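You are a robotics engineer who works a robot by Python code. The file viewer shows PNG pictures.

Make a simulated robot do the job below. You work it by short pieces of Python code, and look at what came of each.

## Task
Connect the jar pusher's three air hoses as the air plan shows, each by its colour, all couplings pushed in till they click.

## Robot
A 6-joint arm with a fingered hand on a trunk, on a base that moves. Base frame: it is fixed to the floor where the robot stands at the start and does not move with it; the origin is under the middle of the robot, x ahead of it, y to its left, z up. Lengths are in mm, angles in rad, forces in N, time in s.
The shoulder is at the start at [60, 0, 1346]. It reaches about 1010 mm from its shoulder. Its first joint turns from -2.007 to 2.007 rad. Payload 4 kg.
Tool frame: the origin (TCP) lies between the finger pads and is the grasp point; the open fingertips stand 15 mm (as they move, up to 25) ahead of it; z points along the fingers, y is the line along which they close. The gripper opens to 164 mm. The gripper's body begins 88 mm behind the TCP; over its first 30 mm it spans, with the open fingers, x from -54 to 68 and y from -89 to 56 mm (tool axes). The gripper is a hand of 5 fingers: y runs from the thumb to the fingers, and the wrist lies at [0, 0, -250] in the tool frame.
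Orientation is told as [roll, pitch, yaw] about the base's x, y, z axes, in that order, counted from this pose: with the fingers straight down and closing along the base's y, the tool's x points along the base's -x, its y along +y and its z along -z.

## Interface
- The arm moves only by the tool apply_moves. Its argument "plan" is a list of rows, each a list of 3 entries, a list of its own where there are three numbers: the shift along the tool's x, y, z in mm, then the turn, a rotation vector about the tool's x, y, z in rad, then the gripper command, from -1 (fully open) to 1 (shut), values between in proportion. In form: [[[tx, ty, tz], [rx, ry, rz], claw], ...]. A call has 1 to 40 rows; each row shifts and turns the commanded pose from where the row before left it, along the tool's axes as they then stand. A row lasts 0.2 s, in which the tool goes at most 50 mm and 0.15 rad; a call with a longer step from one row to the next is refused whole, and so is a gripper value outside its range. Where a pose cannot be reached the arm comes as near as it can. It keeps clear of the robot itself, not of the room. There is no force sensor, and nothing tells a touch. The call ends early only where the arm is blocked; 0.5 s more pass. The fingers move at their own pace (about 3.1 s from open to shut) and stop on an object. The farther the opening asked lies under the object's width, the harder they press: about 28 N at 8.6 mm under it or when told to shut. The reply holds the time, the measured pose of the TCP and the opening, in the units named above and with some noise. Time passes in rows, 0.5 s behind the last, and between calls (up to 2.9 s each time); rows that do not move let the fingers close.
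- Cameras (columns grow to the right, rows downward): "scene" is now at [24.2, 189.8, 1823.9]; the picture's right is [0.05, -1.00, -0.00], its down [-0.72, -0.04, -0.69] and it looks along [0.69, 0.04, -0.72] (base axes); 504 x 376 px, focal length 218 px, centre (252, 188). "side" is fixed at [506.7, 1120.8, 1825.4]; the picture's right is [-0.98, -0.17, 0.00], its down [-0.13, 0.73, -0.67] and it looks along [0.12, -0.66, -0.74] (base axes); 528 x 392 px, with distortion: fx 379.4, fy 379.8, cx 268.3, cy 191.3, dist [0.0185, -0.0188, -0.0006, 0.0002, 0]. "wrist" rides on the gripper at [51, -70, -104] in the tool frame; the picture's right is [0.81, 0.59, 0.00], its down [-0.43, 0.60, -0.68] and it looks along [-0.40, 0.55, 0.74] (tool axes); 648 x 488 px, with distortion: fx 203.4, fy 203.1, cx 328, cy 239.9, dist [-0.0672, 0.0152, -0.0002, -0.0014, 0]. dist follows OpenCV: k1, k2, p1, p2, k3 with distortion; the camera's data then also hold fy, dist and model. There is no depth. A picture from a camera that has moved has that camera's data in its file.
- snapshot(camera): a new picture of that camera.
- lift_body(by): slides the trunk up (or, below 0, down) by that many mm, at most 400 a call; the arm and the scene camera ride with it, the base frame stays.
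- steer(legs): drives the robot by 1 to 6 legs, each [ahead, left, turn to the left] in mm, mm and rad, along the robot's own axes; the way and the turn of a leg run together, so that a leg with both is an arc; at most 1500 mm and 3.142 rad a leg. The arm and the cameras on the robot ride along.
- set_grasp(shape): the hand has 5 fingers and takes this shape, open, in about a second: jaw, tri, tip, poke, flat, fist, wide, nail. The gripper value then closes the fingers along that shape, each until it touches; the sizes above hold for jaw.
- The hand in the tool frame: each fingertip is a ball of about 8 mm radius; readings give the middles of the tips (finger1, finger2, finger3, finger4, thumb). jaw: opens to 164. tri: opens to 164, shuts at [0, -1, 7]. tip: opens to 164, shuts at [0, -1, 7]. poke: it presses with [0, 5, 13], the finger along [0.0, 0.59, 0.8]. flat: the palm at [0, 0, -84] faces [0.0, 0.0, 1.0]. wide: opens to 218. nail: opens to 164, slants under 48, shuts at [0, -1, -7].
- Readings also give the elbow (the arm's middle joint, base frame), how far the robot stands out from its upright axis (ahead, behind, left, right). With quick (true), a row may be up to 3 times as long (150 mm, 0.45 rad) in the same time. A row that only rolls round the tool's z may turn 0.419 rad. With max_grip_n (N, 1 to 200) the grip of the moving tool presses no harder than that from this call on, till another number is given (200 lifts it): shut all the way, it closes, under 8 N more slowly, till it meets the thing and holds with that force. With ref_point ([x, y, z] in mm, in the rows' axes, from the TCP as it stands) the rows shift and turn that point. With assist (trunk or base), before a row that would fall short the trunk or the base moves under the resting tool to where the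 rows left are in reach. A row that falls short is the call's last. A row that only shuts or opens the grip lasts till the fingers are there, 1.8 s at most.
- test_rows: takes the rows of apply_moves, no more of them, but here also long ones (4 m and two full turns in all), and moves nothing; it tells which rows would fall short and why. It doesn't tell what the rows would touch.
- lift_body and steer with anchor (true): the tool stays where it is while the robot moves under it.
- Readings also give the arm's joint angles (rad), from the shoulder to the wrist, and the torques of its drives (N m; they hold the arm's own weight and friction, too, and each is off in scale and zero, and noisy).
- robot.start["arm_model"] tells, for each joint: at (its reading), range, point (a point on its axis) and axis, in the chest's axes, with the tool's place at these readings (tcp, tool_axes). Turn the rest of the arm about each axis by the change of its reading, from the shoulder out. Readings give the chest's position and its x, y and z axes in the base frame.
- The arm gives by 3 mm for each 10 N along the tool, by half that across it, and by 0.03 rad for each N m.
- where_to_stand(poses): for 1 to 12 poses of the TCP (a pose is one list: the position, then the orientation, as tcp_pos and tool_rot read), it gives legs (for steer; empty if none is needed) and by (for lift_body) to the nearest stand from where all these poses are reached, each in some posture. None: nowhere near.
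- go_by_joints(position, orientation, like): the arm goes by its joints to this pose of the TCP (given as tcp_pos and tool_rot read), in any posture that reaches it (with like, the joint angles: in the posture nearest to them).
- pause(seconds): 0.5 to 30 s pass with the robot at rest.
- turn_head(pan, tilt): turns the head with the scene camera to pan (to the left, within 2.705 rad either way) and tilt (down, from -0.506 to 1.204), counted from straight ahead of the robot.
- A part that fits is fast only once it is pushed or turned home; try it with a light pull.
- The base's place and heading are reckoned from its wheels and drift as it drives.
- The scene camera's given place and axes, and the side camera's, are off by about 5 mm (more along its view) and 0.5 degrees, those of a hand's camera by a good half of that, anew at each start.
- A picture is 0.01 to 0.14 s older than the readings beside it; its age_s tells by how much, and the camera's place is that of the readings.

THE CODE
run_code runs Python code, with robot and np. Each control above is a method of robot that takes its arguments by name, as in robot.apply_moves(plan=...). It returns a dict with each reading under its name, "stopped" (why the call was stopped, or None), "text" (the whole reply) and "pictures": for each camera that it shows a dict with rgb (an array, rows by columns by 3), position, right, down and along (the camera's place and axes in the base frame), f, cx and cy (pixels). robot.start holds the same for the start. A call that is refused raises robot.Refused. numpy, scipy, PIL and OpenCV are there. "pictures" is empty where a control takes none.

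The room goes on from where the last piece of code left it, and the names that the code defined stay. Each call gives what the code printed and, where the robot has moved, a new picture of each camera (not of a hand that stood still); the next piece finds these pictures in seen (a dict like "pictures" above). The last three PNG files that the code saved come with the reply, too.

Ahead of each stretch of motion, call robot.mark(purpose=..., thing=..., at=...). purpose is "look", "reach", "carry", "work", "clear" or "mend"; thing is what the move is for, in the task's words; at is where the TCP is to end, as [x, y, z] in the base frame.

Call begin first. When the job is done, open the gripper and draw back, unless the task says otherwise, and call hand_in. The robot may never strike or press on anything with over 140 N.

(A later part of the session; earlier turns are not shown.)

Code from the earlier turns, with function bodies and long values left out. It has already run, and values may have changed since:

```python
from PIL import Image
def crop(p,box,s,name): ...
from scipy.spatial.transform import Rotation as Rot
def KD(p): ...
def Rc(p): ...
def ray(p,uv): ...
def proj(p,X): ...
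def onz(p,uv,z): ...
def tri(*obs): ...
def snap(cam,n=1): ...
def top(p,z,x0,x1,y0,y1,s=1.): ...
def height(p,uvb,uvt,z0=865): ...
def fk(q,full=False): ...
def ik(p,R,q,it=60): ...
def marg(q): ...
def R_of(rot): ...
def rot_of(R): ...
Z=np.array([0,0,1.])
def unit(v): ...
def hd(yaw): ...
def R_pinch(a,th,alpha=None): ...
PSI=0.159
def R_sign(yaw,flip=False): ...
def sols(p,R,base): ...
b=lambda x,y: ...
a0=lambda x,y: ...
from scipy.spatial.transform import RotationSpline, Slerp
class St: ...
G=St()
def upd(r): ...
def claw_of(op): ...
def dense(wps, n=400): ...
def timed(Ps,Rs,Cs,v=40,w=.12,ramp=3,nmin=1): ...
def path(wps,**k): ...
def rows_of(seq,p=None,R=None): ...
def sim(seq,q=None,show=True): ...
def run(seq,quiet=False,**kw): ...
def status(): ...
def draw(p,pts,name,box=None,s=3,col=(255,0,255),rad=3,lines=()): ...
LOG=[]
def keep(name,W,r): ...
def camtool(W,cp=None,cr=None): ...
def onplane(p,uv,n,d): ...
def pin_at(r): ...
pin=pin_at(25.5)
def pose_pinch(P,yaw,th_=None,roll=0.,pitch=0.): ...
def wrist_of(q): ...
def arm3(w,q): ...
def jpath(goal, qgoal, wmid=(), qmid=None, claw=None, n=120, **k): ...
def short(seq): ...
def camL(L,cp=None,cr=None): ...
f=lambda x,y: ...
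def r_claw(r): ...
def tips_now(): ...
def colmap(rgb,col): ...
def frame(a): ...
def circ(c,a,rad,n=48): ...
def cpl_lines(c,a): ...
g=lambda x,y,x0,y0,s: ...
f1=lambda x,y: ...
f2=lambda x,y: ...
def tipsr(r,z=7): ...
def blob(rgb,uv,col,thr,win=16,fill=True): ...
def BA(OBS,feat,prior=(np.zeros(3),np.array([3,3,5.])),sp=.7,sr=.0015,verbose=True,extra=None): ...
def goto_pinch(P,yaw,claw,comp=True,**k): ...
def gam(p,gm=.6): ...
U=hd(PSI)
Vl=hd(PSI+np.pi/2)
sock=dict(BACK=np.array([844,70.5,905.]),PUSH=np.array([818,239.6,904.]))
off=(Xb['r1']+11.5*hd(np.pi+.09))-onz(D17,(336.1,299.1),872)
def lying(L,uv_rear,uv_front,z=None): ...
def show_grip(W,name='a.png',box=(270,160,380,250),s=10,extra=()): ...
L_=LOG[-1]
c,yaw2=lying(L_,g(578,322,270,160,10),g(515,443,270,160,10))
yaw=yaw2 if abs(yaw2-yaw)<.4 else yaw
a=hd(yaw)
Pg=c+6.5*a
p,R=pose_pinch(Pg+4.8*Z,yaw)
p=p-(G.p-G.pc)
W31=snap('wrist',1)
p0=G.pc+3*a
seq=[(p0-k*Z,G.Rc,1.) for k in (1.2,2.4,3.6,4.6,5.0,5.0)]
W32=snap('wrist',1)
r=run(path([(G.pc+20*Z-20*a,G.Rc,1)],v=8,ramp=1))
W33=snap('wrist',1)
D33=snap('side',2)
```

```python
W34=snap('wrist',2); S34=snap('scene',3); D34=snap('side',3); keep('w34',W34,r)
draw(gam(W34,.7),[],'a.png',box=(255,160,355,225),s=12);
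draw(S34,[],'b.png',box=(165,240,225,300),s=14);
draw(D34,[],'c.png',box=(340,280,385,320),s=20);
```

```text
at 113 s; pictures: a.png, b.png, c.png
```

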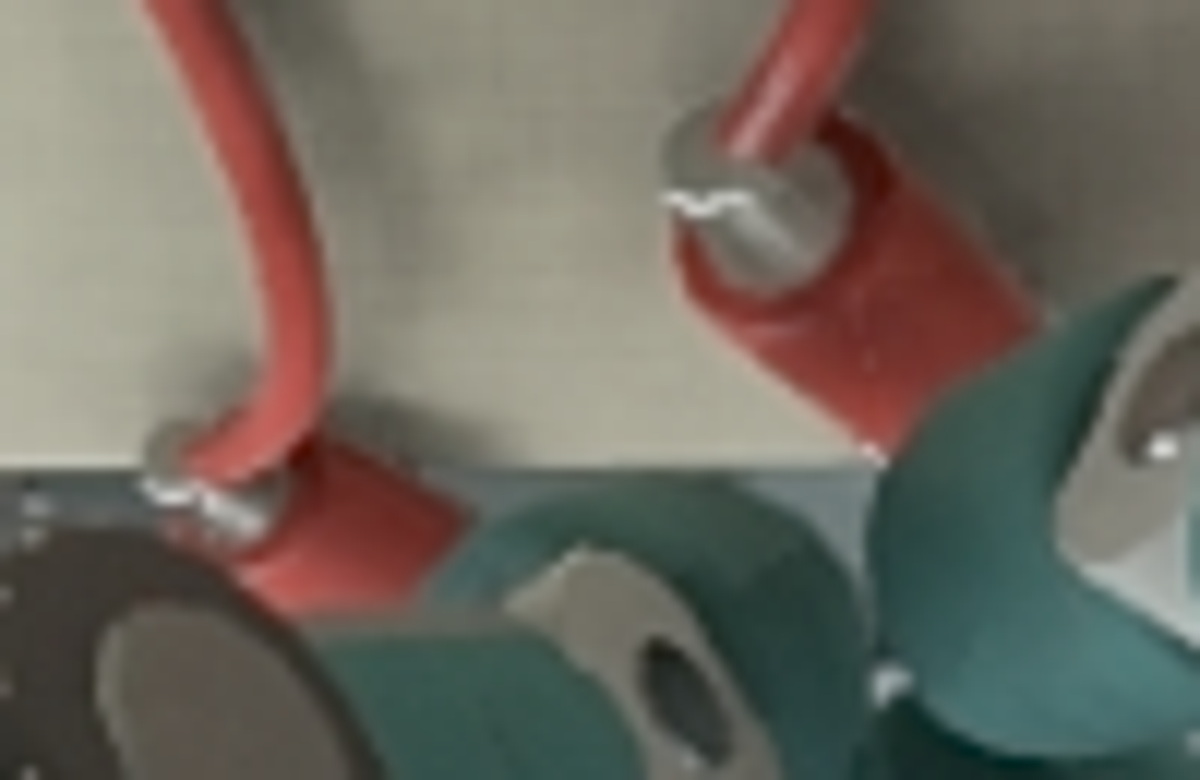

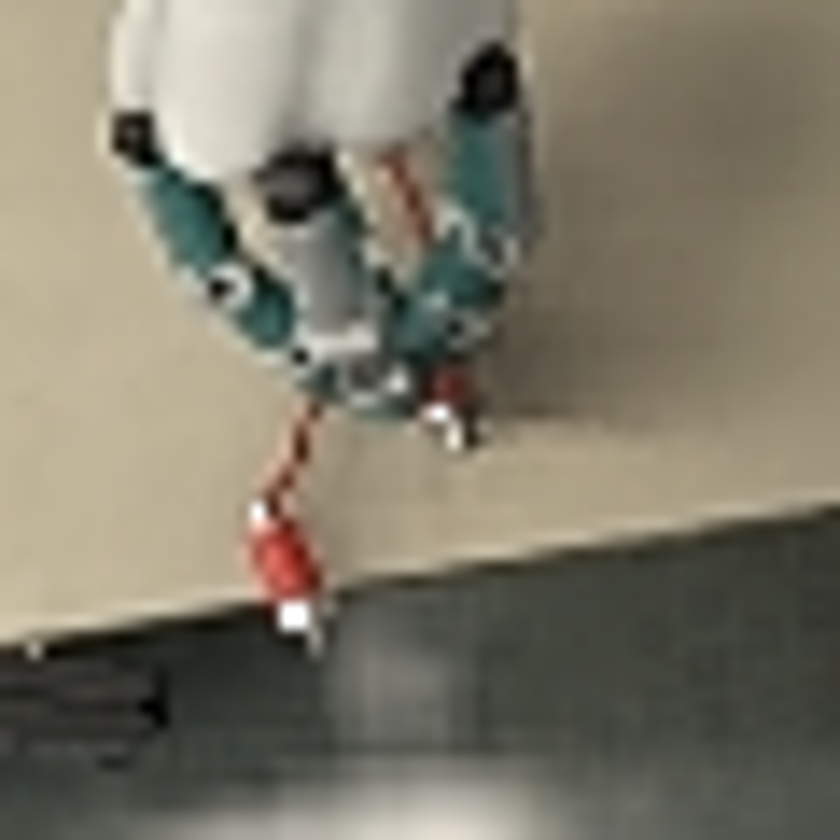

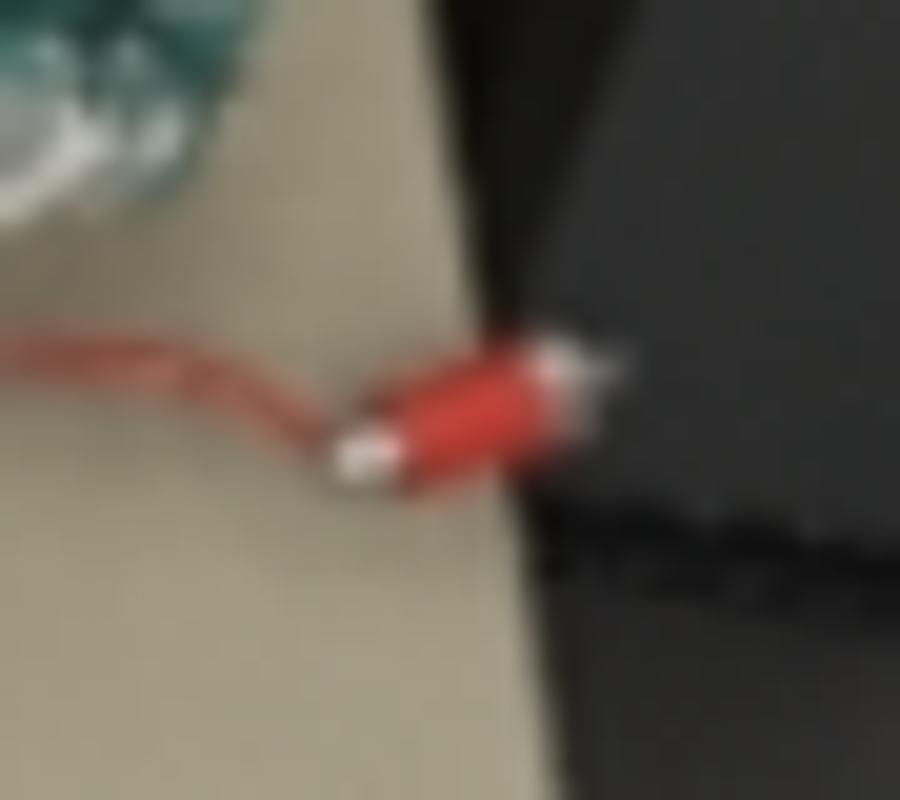

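```python
L_=LOG[-1]
c1,y1=lying(L_,g(245,500,255,160,12),g(410,560,255,160,12))
c2,y2=lying(L_,g(783,218,255,160,12),g(960,385,255,160,12))
A_=[onz(D34,g(*q,340,280,20),872)+off for q in [(345,462),(405,443),(535,392),(630,360)]]; d=A_[3]-A_[0]; print(A_,np.arctan2(d[1],d[0]))
GC=np.array([0,-1.4,7.])
def R_tri(yaw,th=0.,roll=0.):
    # nose along tool +x at th=0; th: hand leans back; roll>0: thumb side up
    a=hd(yaw); R=np.c_[a,-np.cross(Z,a),-Z]
    R=Rot.from_rotvec(np.cross(a,Z)*th).as_matrix()@R
    return Rot.from_rotvec(a*roll).as_matrix()@R
def pose_tri(P,yaw,th=0.,roll=0.):
    R=R_tri(yaw,th,roll); return np.array(P,float)-R@GC,R
R=R_tri(0,.3,.3); print('check: nose dir',R[:,0].round(2).tolist(),'thumb dir',(-R[:,1]).round(2).tolist())
yaw=np.arctan2(d[1],d[0]); a=hd(yaw); c=A_[1]
goal=pose_tri(c+10.5*a+100*Z,yaw,np.radians(5))
ss=sols(*goal,G.cp)
with np.printoptions(precision=2): print(ss)
up=(G.pc+[25,0,125],Rot.from_rotvec(np.cross(hd(np.pi+.14),Z)*-.3).as_matrix()@G.Rc,1)
seq=path([up],v=30); Q=sim(seq)
qb=[s for s in ss if s[4]>0][0]
for t in np.linspace(0,1,7):
    p,R,pts,ax=fk(Q[-1]+(qb-Q[-1])*t,True); print(round(t,1),p+G.cp,'z',R[:,2].round(2).tolist())
```

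```text
rear [347.9 619.9 867.3] len 17.3 yaw -2.448
rear [398.8 586.9 867.3] len 26.2 yaw -2.600
[array([349.2, 622.6, 867.1]), array([341.3, 618.5, 867.1]), array([324.2, 608. , 867.1]), array([311.5, 601.1, 867.1])] -2.6211967019145668
check: nose dir [0.96, -0.09, 0.28] thumb dir [-0.0, 0.96, 0.3]
[array([-1.52,  0.72,  2.02,  0.17,  0.45, -0.72]), array([-1.52,  0.72,  2.02, -2.97, -0.45,  2.42])]
rows 8 end q [-1.17  0.64  2.02 -2.64 -0.76 -0.02] min margins [0.78 0.95 0.55 0.22 0.52 2.69] max step [0.01 0.09 0.06 0.05 0.03 0.06]
0.0 [ 414.9  585.5 1031.3] z [-0.38, -0.05, -0.92]
0.2 [ 391.2  671.6 1032.4] z [-0.37, 0.26, -0.89]
0.3 [ 400.8  727.7 1033.4] z [-0.23, 0.45, -0.86]
0.5 [ 421.9  742.  1024.5] z [-0.04, 0.49, -0.87]
0.7 [ 428.4  716.6 1005.1] z [0.09, 0.37, -0.92]
0.8 [400.4 666.5 984. ] z [0.09, 0.16, -0.98]
1.0 [332.  614.8 974.1] z [-0.08, -0.04, -1.0]
at 113 s; pictures: none, as the robot has not moved
```

```python
c=(c1+A_[1])/2; yaw=-2.58; a=hd(yaw); TH0=np.radians(5)
goal=pose_tri(c+10.5*a+90*Z,yaw,TH0)
robot.mark(purpose='mend',thing='red hose coupling at the bench edge, new grip from above',at=pose_tri(c+10.5*a,yaw,TH0)[0].tolist())
r=run(seq,max_grip_n=200,quiet=True)
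r=robot.set_grasp(shape='tri'); upd(r); G.claw=-1.
def gbj(goal,q):
    like=[q[0],q[1],0.,q[2],q[3],q[4],q[5]]
    r=robot.go_by_joints(position=[float(x) for x in goal[0]],orientation=[float(x) for x in rot_of(goal[1])],like=[float(x) for x in like])
    upd(r); G.pc,G.Rc=goal[0].copy(),goal[1].copy()
    if r['stopped']: print('STOPPED',r['text'])
    status(); return r
r=gbj(goal,qb)
W35=snap('wrist',2); keep('w35',W35,r); La=LOG[-1]
draw(gam(camL(La),.8),[],'a.png',box=(250,100,400,220),s=8,col=(0,255,255),lines=cpl_lines(c,a));
```

```text
t 122.0 p [336.  614.1 964.2] err [ 0.5 -1.   0. ] rot err mrad [-1.3 -3.5 -3.3] open 163.5
 tips [[112.3, -37.2, -10.7], [53.5, 72.5, 6.9], [-52.2, 72.9, 6.9], [-112.8, -37.4, -11.1], [0.3, -89.3, 6.2]]
 q [-1.522, 0.747, 0.0, 2.009, 0.161, 0.44, -0.757] tau [0.16, -22.01, 1.12, -3.66, 0.04, 0.07, -0.15]
at 122 s; pictures: scene, wrist, side, a.png
```

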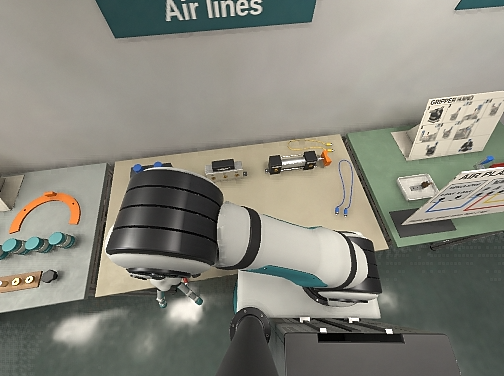

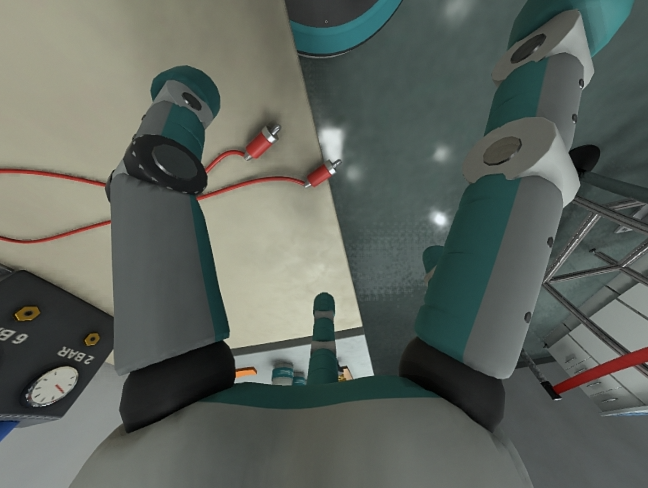

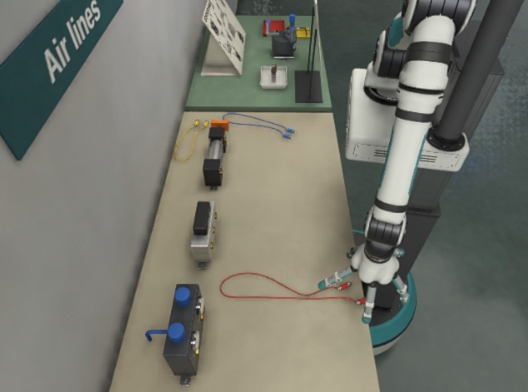

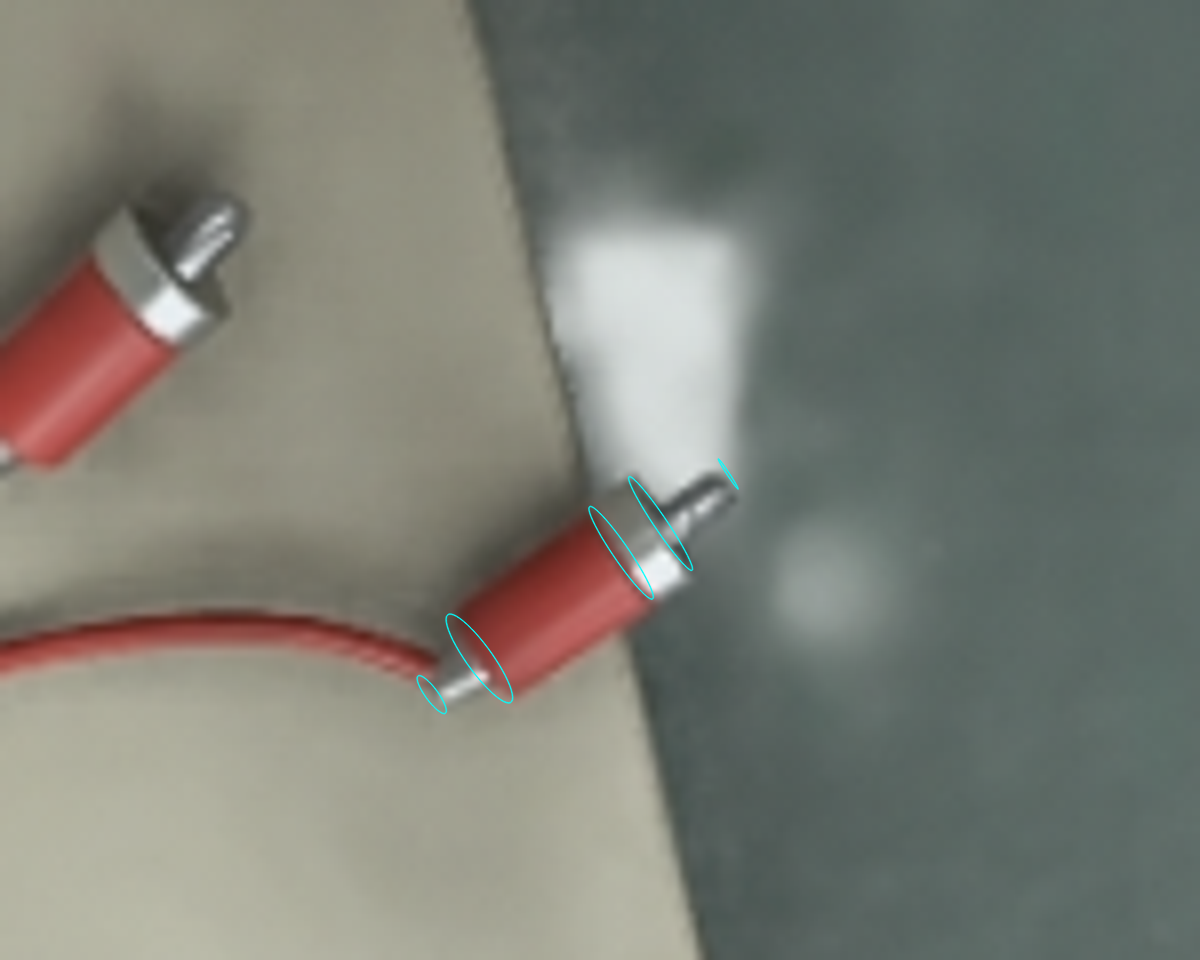

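```python
g8=lambda x,y:g(x,y,250,100,8)
c,yaw=lying(La,g8(484,655),g8(622,552)); 
_,yaw2=lying(La,g8(484,655),g8(730,480)); yaw=(yaw+2*yaw2)/3; a=hd(yaw)
def goto_tri(P,yaw,claw,th=None,roll=0.,comp=True,**k):
    p,R=pose_tri(P,yaw,TH0 if th is None else th,roll)
    if comp: p=p-(G.p-G.pc)
    seq=path([(p,R,claw)],**k); return [(pp,RR,claw) for pp,RR,cc in seq]
r=run(goto_tri(c+10.5*a+22*Z,yaw,r_claw(24),v=8,ramp=2)); W36=snap('wrist',2); keep('w36',W36,r); Lb=LOG[-1]; print('gc',G.p+G.R@GC)
draw(gam(camL(Lb),.8),[],'a.png',box=(270,140,400,260),s=8,col=(0,255,255),lines=cpl_lines(c,a));
```

```text
rear [344.  618.8 867.3] len 21.9 yaw -2.579
rear [344.  618.8 867.3] len 37.6 yaw -2.601
t 124.7 p [334.3 615.2 897.1] err [ 0.  -0.7  0.8] rot err mrad [-3.1 -4.5  3.5] open 37.7
 tips [[111.7, -35.9, -9.9], [12.6, 16.8, 5.6], [-13.8, 17.6, 5.6], [-111.6, -36.3, -10.4], [-0.4, -25.3, 6.0]]
 q [-1.524, 0.923, 0.0, 1.932, 0.204, 0.344, -0.792] tau [0.15, -22.81, 0.91, -2.99, 0.06, -0.05, -0.15]
gc [334.5 613.7 890.1]
at 125 s; pictures: scene, wrist, side, a.png
```

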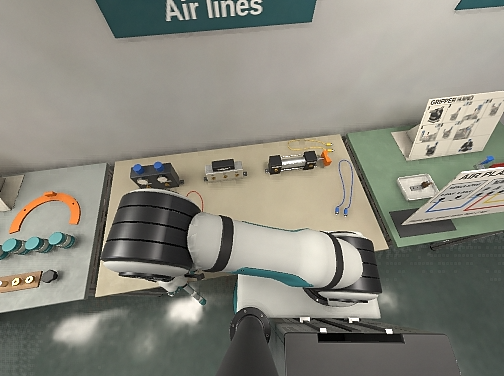

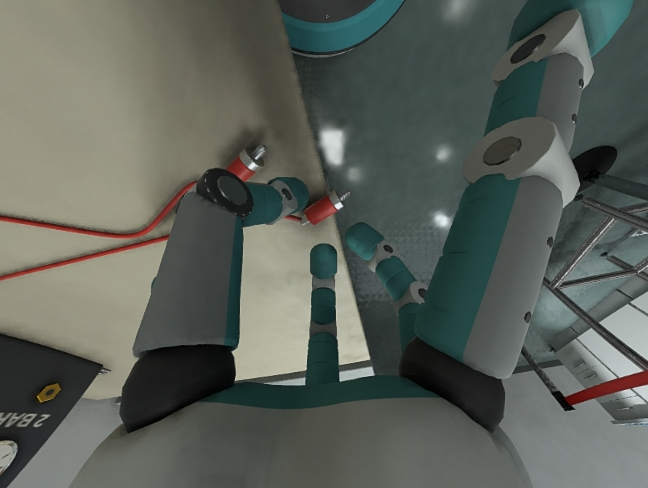

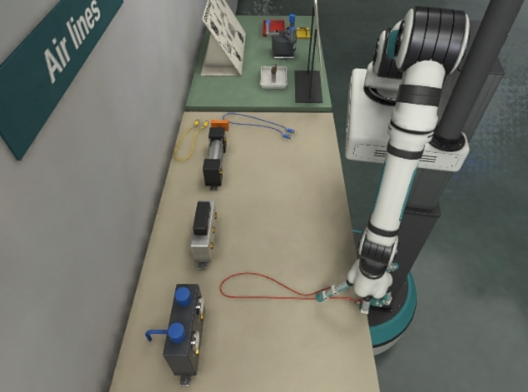

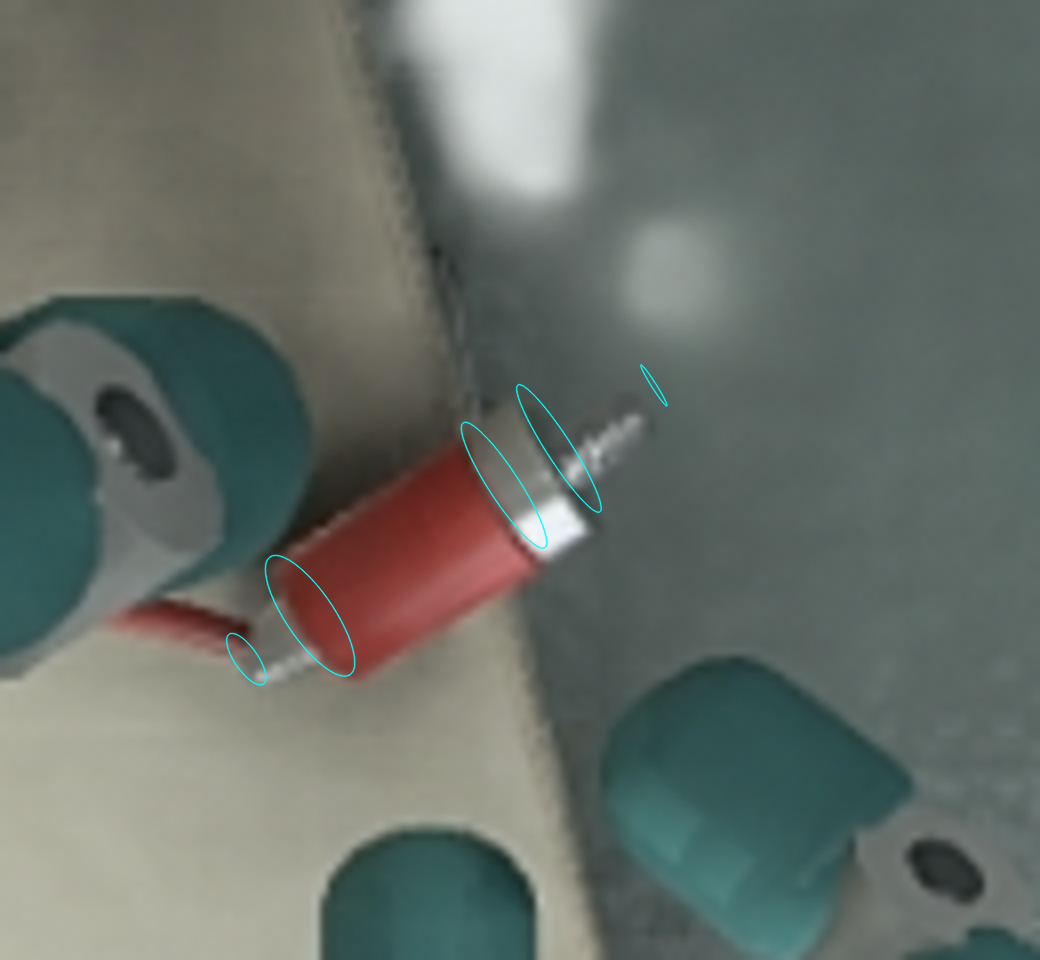

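```python
gb=lambda x,y:g(x,y,270,140,8)
Xr=tri((camL(La),g8(484,655)),(camL(Lb),gb(317,620))); Xt=tri((camL(La),g8(730,480)),(camL(Lb),gb(645,408))); print(Xr,Xt,np.linalg.norm(Xt[0]-Xr[0]))
c,y_=lying(Lb,gb(317,620),gb(645,408)); yaw=y_; a=hd(yaw)
Pg=c+10.3*a
r=run(goto_tri(Pg+2.3*Z,yaw,G.claw,v=8,ramp=1)); W37=snap('wrist',1); keep('w37',W37,r); print('gc',G.p+G.R@GC,'want',Pg)
draw(gam(camL(LOG[-1]),.7),[],'a.png',box=(270,160,400,280),s=8,col=(0,255,255),lines=cpl_lines(c,a));
```

```text
(array([343.5, 617.8, 869.7]), array([0.3, 0.3])) (array([312.9, 597. , 875.1]), array([0.2, 0.2])) 37.479327241466784
rear [343.4 619.4 867.3] len 36.6 yaw -2.610
t 125.9 p [334.2 616.2 876.4] err [-0.1 -0.2  0.7] rot err mrad [ 0.5  1.1 -2.4] open 31.9
 tips [[113.2, -36.0, -10.9], [14.3, 18.7, 5.5], [-13.7, 18.7, 6.4], [-113.2, -37.2, -10.8], [0.1, -23.8, 5.5]]
 q [-1.52, 0.976, 0.0, 1.902, 0.241, 0.316, -0.812] tau [-0.16, -21.65, 0.99, -1.8, 0.09, 0.03, -0.2]
gc [334.4 614.7 869.4] want [334.5 614.2 867.3]
at 126 s; pictures: scene, wrist, side, a.png
```

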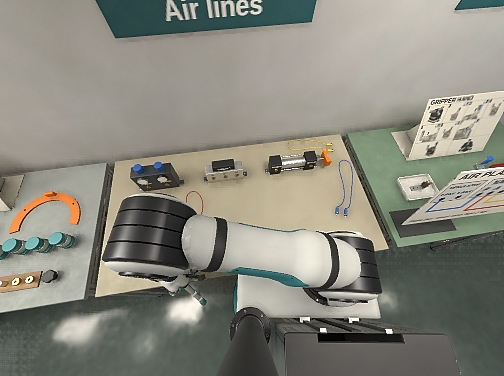

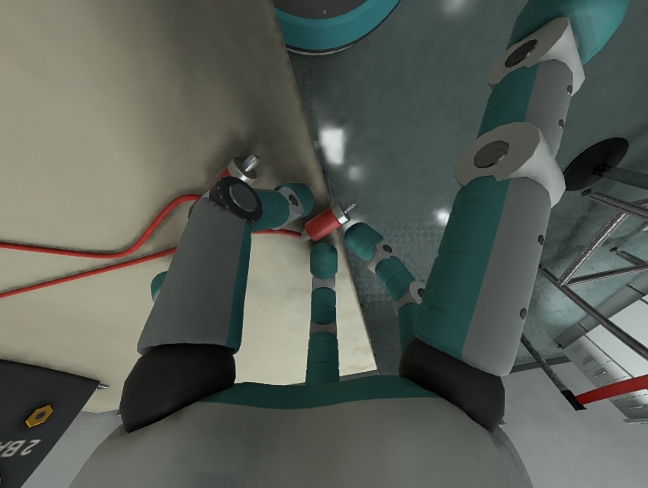

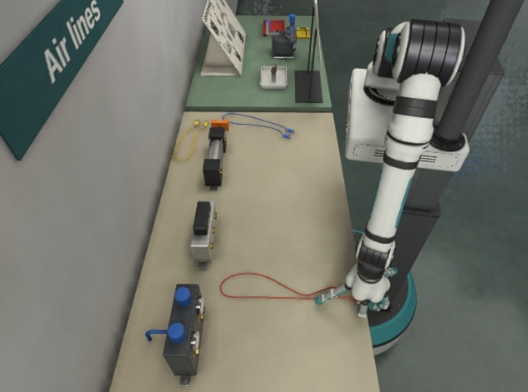

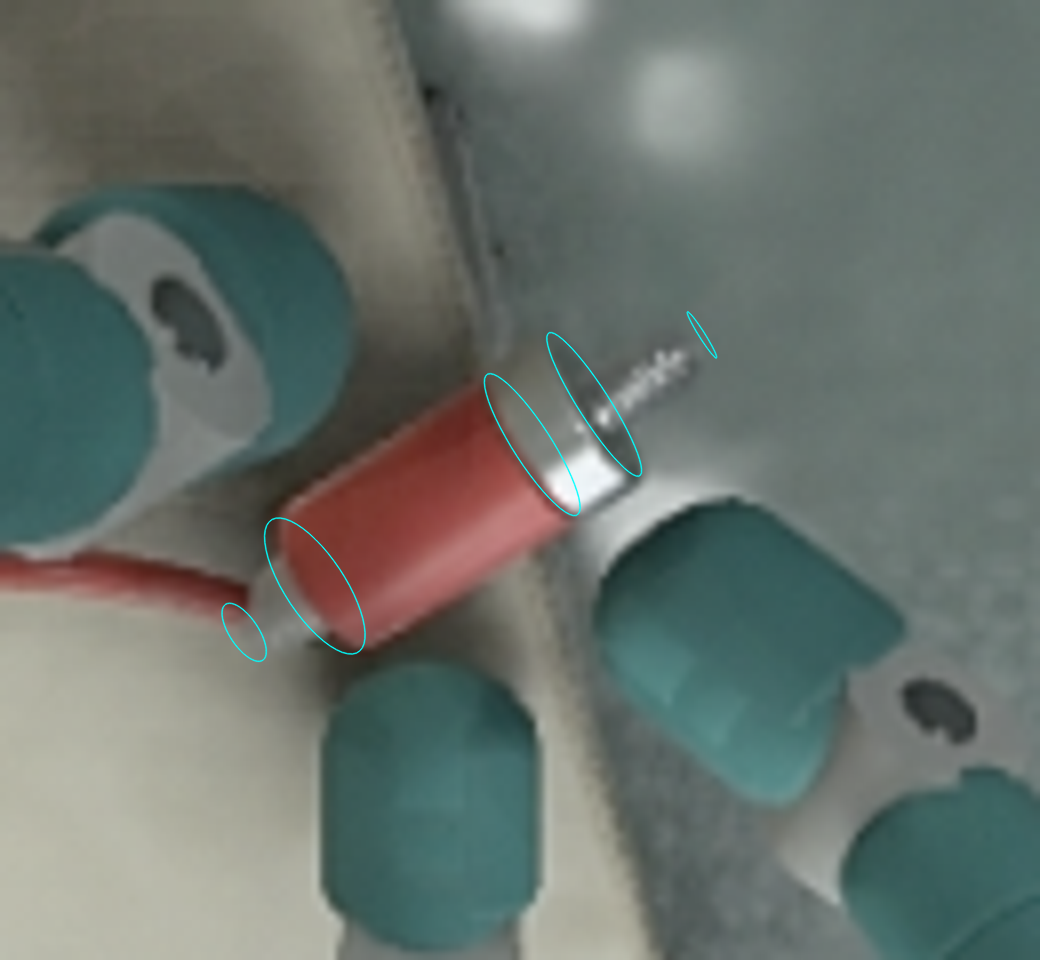

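```python
r=run([(G.pc,G.Rc,1.)],max_grip_n=7); W38=snap('wrist',1); keep('w38',W38,r); print('gc',G.p+G.R@GC)
draw(gam(camL(LOG[-1]),.7),[],'a.png',box=(280,170,390,270),s=10,col=(0,255,255),lines=cpl_lines(c,a));
```

```text
t 127.2 p [334.  616.4 876.5] err [-0.3 -0.   0.8] rot err mrad [ 0.5  1.1 -2.4] open 12.5
 tips [[113.0, -37.5, -11.5], [7.5, 12.2, 7.1], [-9.5, 13.6, 5.5], [-110.8, -35.8, -10.1], [-0.1, -14.1, 7.3]]
 q [-1.52, 0.976, 0.0, 1.904, 0.239, 0.316, -0.812] tau [0.46, -21.71, 1.0, -1.61, 0.11, 0.08, -0.18]
gc [334.2 614.9 869.5]
at 127 s; pictures: scene, wrist, side, a.png
```

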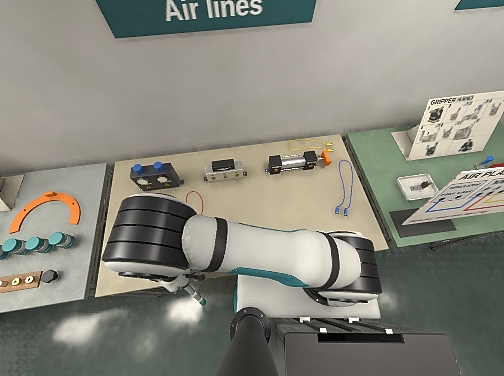

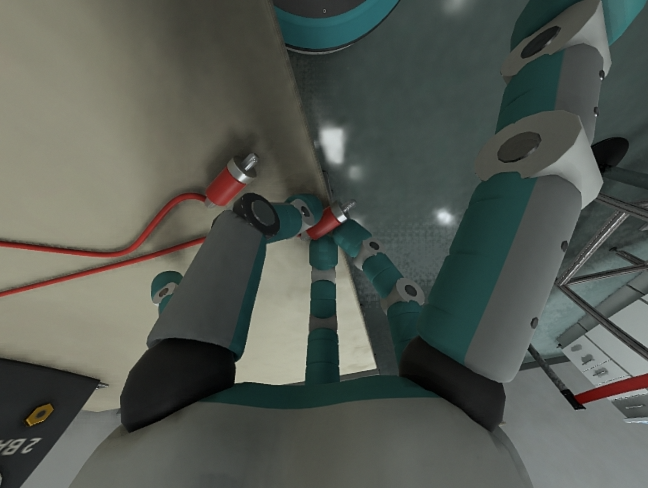

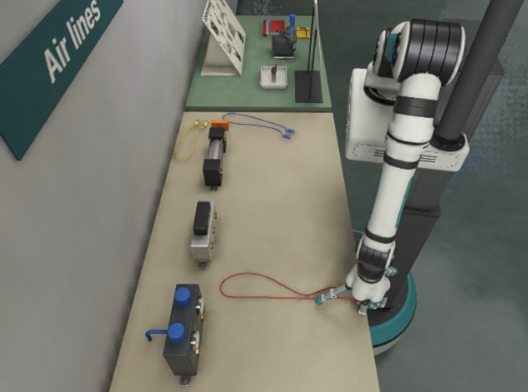

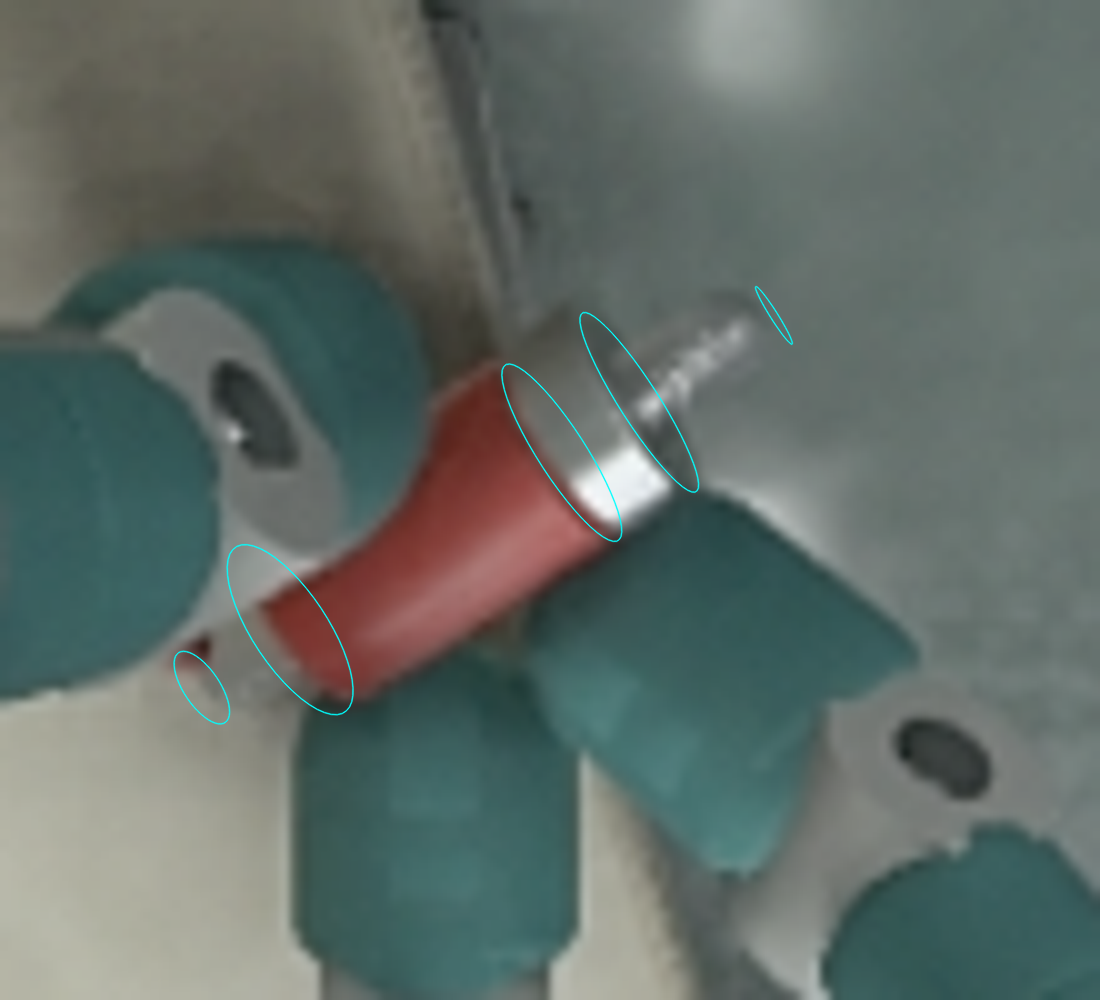

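```python
L17=[L for L in LOG if L['name']=='w17'][0]; cam=camL(L17)
h=lambda x,y:g(x,y,250,90,7); h2=lambda x,y:g(x,y,430,110,6)
def onU(cam,uv,u): return onplane(cam,uv,U,u)
uF=U@np.array([845.9,70.8,0]); print('u of nut',uF)
for u in (uF-2,uF+2): print(onU(cam,h(529,501),u),onU(cam,h2(334,332),u))
print('cap corners',[onU(cam,h(*q),uF+2) for q in [(362,232),(699,232),(358,770),(699,770)]])
print('nut',[onU(cam,h(*q),uF-2) for q in [(467,500),(590,500),(529,432),(529,575)]])
print('hole dia',np.linalg.norm(onU(cam,h(511,501),uF-2)-onU(cam,h(547,501),uF-2)),np.linalg.norm(onU(cam,h(503,501),uF-2)-onU(cam,h(555,501),uF-2)))
print('rods',[onU(cam,h(900,y),uF+7) for y in (380,717)],'tube',[onU(cam,h(900,y),uF+27) for y in (445,705)])
print('paddle',[onU(cam,h(*q),uF-10) for q in [(10,372),(5,635)]])
with np.printoptions(precision=2):
  for tz in (1342,1240):
    for thd,ro in [(12,0),(20,0),(30,0),(12,15),(20,15),(35,25)]:
        p,R=pose_tri(sock['BACK']-25*U,PSI,np.radians(thd),np.radians(ro))
        print(tz,thd,ro,[s.round(2).tolist() for s in sols(p,R,[G.cp[0],G.cp[1],tz]) if s[4]>0])
```

```text
u of nut 846.4397364166227
[844.   70.2 904.5] [817.1 237.6 904.9]
[847.9  70.8 903. ] [820.6 241.4 903.4]
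cap corners [array([851.9,  46.3, 862.1]), array([843.9,  95.9, 861.9]), array([851.9,  46. , 942.9]), array([844. ,  95.4, 942.8])]
nut [array([845.4,  61.3, 904.4]), array([842.6,  78.9, 904.3]), array([844. ,  70.2, 894.3]), array([844. ,  70.2, 915.3])]
hole dia 5.204227915970442 7.517303512036046
rods [array([843.9, 127.5, 881.7]), array([844. , 127. , 933.6])] tube [array([862.9, 135.6, 883.4]), array([862.9, 135.2, 927.1])]
paddle [array([847.6,  -2.8, 888.7]), array([847.6,  -3.1, 926. ])]
1342 12 0 [[0.26, 0.9, 1.96, 0.71, 0.13, 0.46]]
1342 20 0 [[0.29, 0.89, 2.04, 2.19, 0.18, -1.05]]
1342 30 0 [[0.34, 0.92, 2.12, 2.54, 0.43, -1.45]]
1342 12 15 [[0.38, 0.95, 1.85, 0.87, 0.44, 0.24]]
1342 20 15 [[0.41, 0.94, 1.93, 1.35, 0.41, -0.25]]
1342 35 25 [[0.54, 1.03, 1.96, 1.73, 0.7, -0.67]]
1240 12 0 [[0.26, 0.63, 2.06, 0.31, 0.28, 0.86]]
1240 20 0 [[0.29, 0.61, 2.15, 1.16, 0.16, -0.01]]
1240 30 0 [[0.34, 0.62, 2.24, 2.23, 0.31, -1.12]]
1240 12 15 [[0.38, 0.7, 1.95, 0.68, 0.54, 0.47]]
1240 20 15 [[0.41, 0.68, 2.04, 1.04, 0.47, 0.09]]
1240 35 25 [[0.54, 0.75, 2.11, 1.56, 0.69, -0.46]]
at 127 s; pictures: none, as the robot has not moved
```

```python
TZ=860.6
def UV(X): X=np.asarray(X,float); return np.stack([X@U,X@Vl,X[...,2]],-1)
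def XY(u,v,z): return u*U+v*Vl+z*Z
sock['BACK']=np.array([846.,70.5,903.7]); sock['PUSH']=np.array([819,239.5,904.])
sock.update(B=np.array([789.5,425.5,904.]),A=np.array([780.8,479.8,904.]),P=np.array([772.,534.2,904.]),R1=np.array([724,829,904.]))
def boxes():
    B=[]; 
    for k in('BACK','PUSH'):
        u,v,z=UV(sock[k]); B.append((k+'cap',(u+4,v-25,TZ),(u+54,v+25,TZ+82)))
    u,v0,z=UV(sock['BACK']); v1=UV(sock['PUSH'])[1]
    B+=[('tube',(u+7,v0,TZ+20),(u+51,v1,TZ+66)),('rod',(u+7,v0,TZ+70),(u+11,v1,TZ+75)),('rod2',(u+47,v0,TZ+70),(u+51,v1,TZ+75)),('prod',(u+24,v0-70,z-5),(u+34,v0,z+5)),('paddle',(u-8,v0-92,TZ+24),(u+66,v0-68,TZ+66))]
    u,v,z=UV(sock['A']); B+=[('valve',(u+4,v-80,TZ),(u+52,v+80,TZ+83)),('sol',(u+12,v-47,TZ+83),(u+47,v+47,TZ+108))]
    u,v,z=UV(sock['R1']); B+=[('reg',(u+4,v-125,TZ),(u+56,v+40,TZ+131))]
    for dv in(0,-85): B+=[('gauge',(u-8,v+dv-21,z+32),(u+4,v+dv+21,z+76)),('knob',(u+14,v+dv-17,TZ+131),(u+48,v+dv+17,TZ+158))]
    B+=[('table',(300,-2000,TZ-100),(1200,2000,TZ)),('wall',(U@np.array([1084,-127,0]),-2000,0),(1500,2000,3000))]
    return B
def finger(azd,r,splay=None):
    e=np.array([np.cos(np.radians(azd)),np.sin(np.radians(azd)),0])
    if splay is not None: pts=[(46,-88),splay]
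    else: pts=[(46,-88),(np.interp(r,[8,28,38,90],[45,60,66,74]),-43),(np.interp(r,[8,28,38,90],[24,40,50,87]),-14),(r,7)]
    return [e*a+Z*b for a,b in pts]
def hand_pts(r=15,splay=(118,-10.5)):
    out=[]
    for nm,azd,sp in [('f1',-18,splay),('f2',54,None),('f3',126,None),('f4',198,splay),('th',270,None)]:
        P_=finger(azd,r,sp)
        for a_,b_ in zip(P_[:-1],P_[1:]):
            for t in np.linspace(0,1,12 if sp else 6): out.append((nm,a_+(b_-a_)*t,9.))
    for azd in range(0,360,24):
        for z in(-98,-125): out.append(('palm',np.array([44*np.cos(np.radians(azd)),44*np.sin(np.radians(azd)),z]),12.))
    out.append(('cam',np.array([56,-77,-113.]),18.))
    for z in(-170,-210,-250): out.append(('wrist',np.array([0,0,z*1.]),48.))
    return out
def clear(p,R,r=15,splay=(118,-10.5),n=4):
    H=hand_pts(r,splay); X=UV(np.array([p+R@h_[1] for h_ in H])); rad=np.array([h_[2] for h_ in H]); res={}
    for nm,lo,hi in boxes():
        q=np.maximum(np.array(lo)-X,X-np.array(hi)); d=np.linalg.norm(np.maximum(q,0),axis=1)+np.minimum(q.max(1),0)-rad
        for h_,dd in zip(H,d): res[h_[0]+'/'+nm]=min(res.get(h_[0]+'/'+nm,1e9),dd)
    return ' '.join(f'{k}:{v:.0f}' for k,v in sorted(res.items(),key=lambda kv:kv[1])[:n])
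for port in('BACK','A','R1'):
  for thd,ro in [(5,0),(5,-20),(12,0),(12,15),(20,0),(20,15),(28,15),(35,25),(45,35)]:
    # nipple tip 3 mm in (coupling at 5 deg in the grip, or levelled), and home
    R=R_tri(PSI,np.radians(thd),np.radians(ro)); o=[]
    for back in (24,17):
        o.append(clear(sock[port]-back*U-R@GC,R,n=3))
    print(port,thd,ro,'| in3:',o[0],'| home:',o[1])
```

```text
BACK 5 0 | in3: f2/BACKcap:2 f1/BACKcap:6 f1/rod2:12 | home: f2/BACKcap:-4 f1/BACKcap:10 f2/tube:11
BACK 5 -20 | in3: f2/BACKcap:1 f1/rod2:3 f1/tube:9 | home: f2/BACKcap:-5 f1/rod2:8 f2/rod:9
BACK 12 0 | in3: f2/BACKcap:6 f1/BACKcap:10 f1/rod2:16 | home: f2/BACKcap:-1 f2/tube:11 th/BACKcap:12
BACK 12 15 | in3: f2/BACKcap:7 f2/paddle:14 f1/BACKcap:14 | home: f2/BACKcap:0 f2/tube:11 th/BACKcap:12
BACK 20 0 | in3: f2/BACKcap:10 f4/table:12 f1/BACKcap:17 | home: f2/BACKcap:3 f2/tube:12 th/BACKcap:12
BACK 20 15 | in3: f2/BACKcap:10 f2/paddle:15 f2/tube:18 | home: f2/BACKcap:3 f2/tube:12 th/BACKcap:12
BACK 28 15 | in3: f4/table:7 f2/BACKcap:11 f2/tube:18 | home: f2/BACKcap:4 f4/table:7 th/BACKcap:12
BACK 35 25 | in3: f4/table:4 f2/BACKcap:12 f2/paddle:14 | home: f4/table:4 f2/BACKcap:5 f2/paddle:9
BACK 45 35 | in3: f4/table:-1 f2/BACKcap:13 th/BACKcap:19 | home: f4/table:-1 f2/BACKcap:6 th/BACKcap:12
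A 5 0 | in3: f1/sol:-8 f2/valve:-2 f2/sol:2 | home: f2/valve:-8 f2/sol:-5 f1/sol:-3
A 5 -20 | in3: f1/sol:-12 f1/valve:-2 f2/valve:0 | home: f1/sol:-10 f2/valve:-5 f2/sol:-5
A 12 0 | in3: f1/sol:-5 f2/valve:3 f2/sol:9 | home: f2/valve:-3 f1/sol:-3 f2/sol:2
A 12 15 | in3: f1/sol:-3 f2/valve:1 f2/sol:10 | home: f2/valve:-5 f1/sol:0 f2/sol:3
A 20 0 | in3: f1/sol:-4 f2/valve:9 f4/table:12 | home: f1/sol:-0 f2/valve:2 f2/sol:9
A 20 15 | in3: f1/sol:1 f2/valve:9 f2/sol:17 | home: f2/valve:2 f1/sol:4 f2/sol:10
A 28 15 | in3: f1/sol:7 f4/table:8 f2/valve:11 | home: f2/valve:4 f4/table:8 f1/sol:9
A 35 25 | in3: f4/table:4 f2/valve:12 f1/sol:14 | home: f4/table:4 f2/valve:5 th/valve:12
A 45 35 | in3: f4/table:-0 f2/valve:13 th/valve:19 | home: f4/table:-0 f2/valve:6 th/valve:12
R1 5 0 | in3: f1/reg:-24 f1/knob:-11 palm/knob:-9 | home: f1/reg:-19 palm/knob:-16 f1/knob:-13
R1 5 -20 | in3: f2/gauge:-12 f2/reg:-6 f1/reg:-5 | home: f2/reg:-13 f2/gauge:-13 palm/knob:-10
R1 12 0 | in3: f1/reg:-23 f1/knob:-9 f2/gauge:-1 | home: f1/reg:-21 f1/knob:-9 f2/reg:-6
R1 12 15 | in3: f1/reg:-21 f1/knob:-9 f2/gauge:-3 | home: f1/reg:-19 f1/knob:-13 f2/reg:-6
R1 20 0 | in3: f1/reg:-22 f1/knob:-5 f2/gauge:1 | home: f1/reg:-19 f1/knob:-7 f2/gauge:-1
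R1 20 15 | in3: f1/reg:-19 f1/knob:-10 f2/gauge:1 | home: f1/reg:-16 f1/knob:-11 f2/gauge:-2
R1 28 15 | in3: f1/reg:-16 f1/knob:-10 f2/gauge:7 | home: f1/reg:-14 f1/knob:-12 f2/gauge:2
R1 35 25 | in3: f1/knob:-12 f1/reg:-9 f4/table:4 | home: f1/knob:-12 f1/reg:-9 f4/table:4
R1 45 35 | in3: f1/reg:-4 f1/knob:-2 f4/table:-0 | home: f1/reg:-5 f1/knob:-2 f4/table:-0
at 127 s; pictures: none, as the robot has not moved
```

```python
robot.mark(purpose='carry',thing='red hose coupling to the pusher port BACK',at=[822,67,910])
r=run(path([(G.pc+[4,0,20],G.Rc,1),(G.pc+[35,0,50],G.Rc,1)],v=14,ramp=2),max_grip_n=10); W39=snap('wrist',1); keep('w39',W39,r)
Image.fromarray(np.hstack([draw(gam(w,.7),[],None,box=(295,185,370,255),s=9) for w in (W38,W39)])).save('a.png')
```

```text
t 129.1 p [369.7 615.5 925.8] err [ 0.4 -0.9  0.1] rot err mrad [-0.5  2.9 -2.4] open 11.6
 tips [[90.6, -30.0, 3.4], [7.2, 10.7, 6.7], [-8.3, 12.2, 5.8], [-89.6, -28.4, 4.6], [-0.5, -13.3, 6.1]]
 q [-1.443, 0.848, 0.0, 1.958, 0.187, 0.393, -0.833] tau [0.55, -22.25, 1.09, -3.65, -0.08, 0.07, -0.16]
at 129 s; pictures: scene, wrist, side, a.png
```

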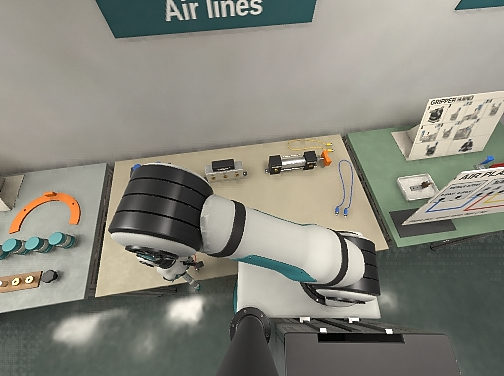

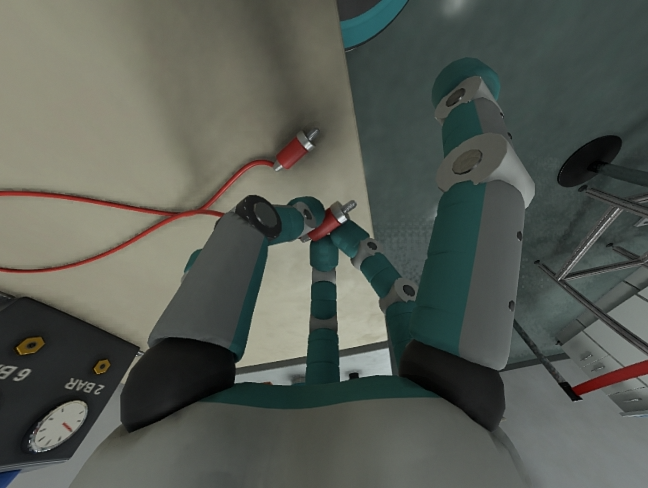

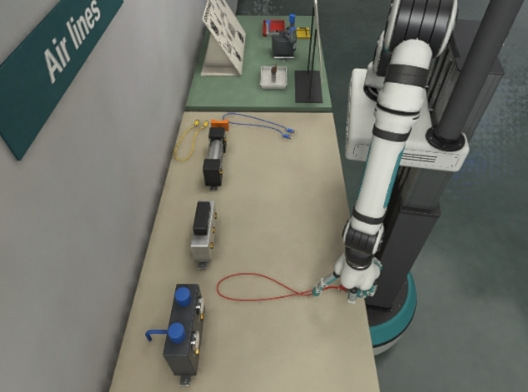

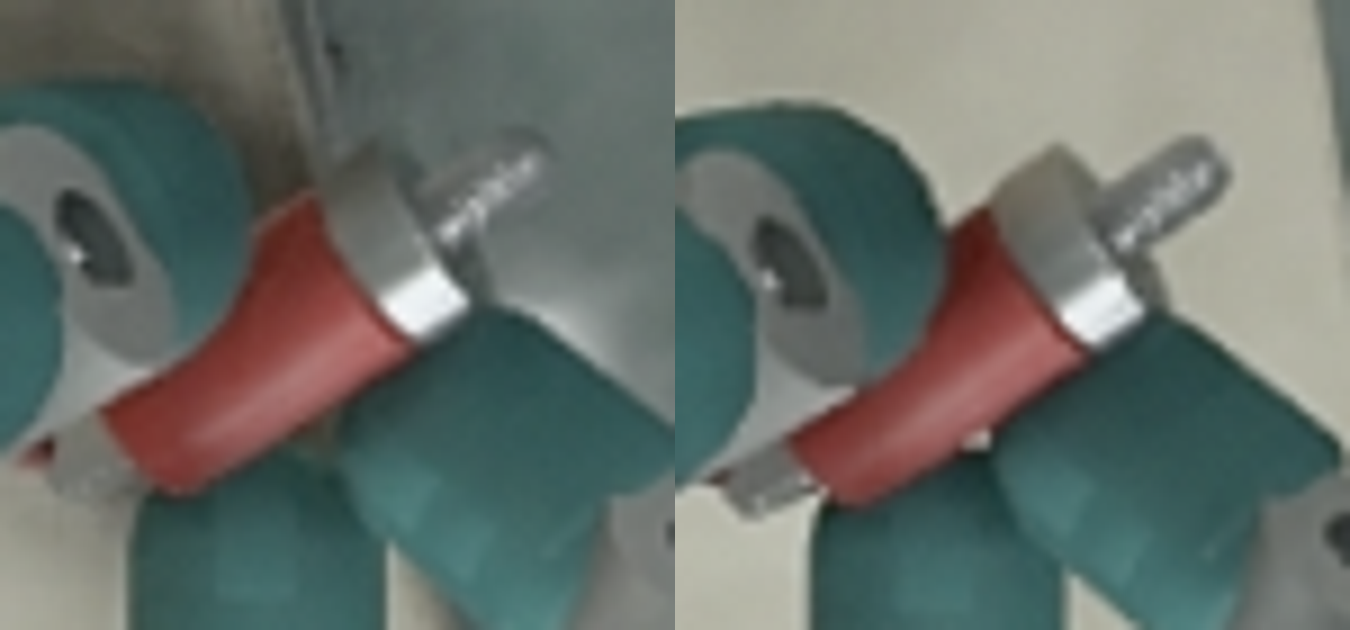

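```python
def finger(azd,r,splay=None):
    e=np.array([np.cos(np.radians(azd)),np.sin(np.radians(azd)),0])
    if splay is not None: r=splay
    rr=[8,28,38,90,118]
    pts=[(46,-88),(np.interp(r,rr,[45,60,66,73,79]),np.interp(r,rr,[-43,-43,-43,-46,-52])),(np.interp(r,rr,[24,40,50,86,101]),np.interp(r,rr,[-14,-14,-14,-17,-28])),(r,np.interp(r,rr,[7,7,7,7,-10.5]))]
    return [e*a+Z*b for a,b in pts]
def hand_pts(r=15,splay=95):
    out=[]
    for nm,azd,sp in [('f1',-18,splay),('f2',54,None),('f3',126,None),('f4',198,splay),('th',270,None)]:
        P_=finger(azd,r,sp)
        for a_,b_ in zip(P_[:-1],P_[1:]):
            for t in np.linspace(0,1,7): out.append((nm,a_+(b_-a_)*t,8.5))
    for azd in range(0,360,24):
        for z in(-98,-125): out.append(('palm',np.array([44*np.cos(np.radians(azd)),44*np.sin(np.radians(azd)),z]),12.))
    out.append(('cam',np.array([56,-77,-113.]),18.))
    for z in(-170,-210,-250): out.append(('wrist',np.array([0,0,z*1.]),48.))
    return out
for thd,ro in [(8,0),(8,15),(12,0),(12,15),(12,-15),(18,10)]:
    R=R_tri(PSI,np.radians(thd),np.radians(ro))
    print(thd,ro,[min([clear(sock['BACK']-b*U-R@GC,R,splay=95,n=2)]) for b in (60,45,32,24,17)])
goal=pose_tri(sock['BACK']-75*U+55*Z,PSI,np.radians(10),np.radians(12))
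w0=G.pc-250*G.Rc[:,2]
seq=jpath(goal,[.38,.9,1.9,.8,.4,.3],wmid=[(500,570,1235),(650,330,1250)],v=36,w=.13)
Q=sim(seq)
for i,((p,R,c_),q) in enumerate(zip(seq,Q[1:])):
    if i%3==0: print(i,p,q.round(2).tolist(),clear(p,R,splay=95,n=1))
print(short(seq))
```

```text
8 0 ['f1/tube:-16 f1/BACKcap:-7', 'f1/tube:-15 f1/BACKcap:-7', 'f1/rod2:-9 f1/BACKcap:-7', 'f1/BACKcap:-6 f1/rod2:-2', 'f2/BACKcap:-2 f1/BACKcap:-2']
8 15 ['f1/BACKcap:-14 f1/tube:-9', 'f1/BACKcap:-14 f1/tube:-9', 'f1/BACKcap:-11 f1/rod2:-7', 'f1/BACKcap:-5 f1/rod2:0', 'f2/BACKcap:-0 f1/BACKcap:1']
12 0 ['f1/tube:-10 f1/BACKcap:-7', 'f1/tube:-10 f1/BACKcap:-7', 'f1/rod2:-8 f1/BACKcap:-7', 'f1/BACKcap:-7 f1/rod2:-2', 'f1/BACKcap:-1 f2/BACKcap:-0']
12 15 ['f1/BACKcap:-13 f1/tube:-3', 'f1/BACKcap:-13 f1/rod2:-4', 'f1/BACKcap:-10 f1/rod2:-6', 'f1/BACKcap:-5 f1/rod2:1', 'f2/BACKcap:1 f1/BACKcap:1']
12 -15 ['f1/tube:-18 f1/rod:-2', 'f1/tube:-17 f1/BACKcap:-1', 'f1/rod2:-9 f1/tube:-7', 'f1/rod2:-5 f1/tube:-1', 'f2/BACKcap:-2 f1/rod2:1']
18 10 ['f1/BACKcap:-11 f1/tube:4', 'f1/BACKcap:-11 f1/rod2:-1', 'f1/BACKcap:-10 f1/rod2:-5', 'f1/BACKcap:-5 f1/rod2:2', 'f1/BACKcap:1 f2/BACKcap:3']
rows 31 end q [0.4  0.75 2.05 0.75 0.4  0.33] min margins [0.51 0.84 0.22 2.11 1.01 2.17] max step [0.07 0.05 0.04 0.02 0.   0.05]
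0 [375.5 615.7 929.9] [-1.43, 0.84, 1.96, 0.19, 0.39, -0.82] f4/table:49
3 [430.  604.3 966.2] [-1.29, 0.73, 2.04, 0.24, 0.39, -0.72] f4/table:85
6 [491.1 565.6 989.2] [-1.12, 0.64, 2.12, 0.31, 0.39, -0.58] f4/table:105
9 [536.4 503.  996.7] [-0.93, 0.59, 2.22, 0.37, 0.4, -0.45] f4/table:112
12 [ 572.9  437.4 1001.7] [-0.72, 0.55, 2.29, 0.43, 0.4, -0.34] f4/table:117
15 [ 605.3  376.  1004.6] [-0.51, 0.53, 2.34, 0.48, 0.4, -0.22] f4/table:121
18 [ 637.2  317.9 1004.2] [-0.3, 0.53, 2.35, 0.54, 0.4, -0.11] f4/table:122
21 [673.2 256.6 998.8] [-0.09, 0.56, 2.31, 0.6, 0.4, 0.01] f4/table:118
24 [712.5 186.7 988.6] [0.11, 0.62, 2.24, 0.65, 0.4, 0.13] f1/PUSHcap:75
27 [752.5 103.3 973.9] [0.31, 0.7, 2.12, 0.72, 0.4, 0.26] f1/rod:47
30 [771.2  55.7 965.1] [0.4, 0.75, 2.05, 0.75, 0.4, 0.33] f1/BACKcap:32
every row is in reach
at 129 s; pictures: scene, wrist, side
```

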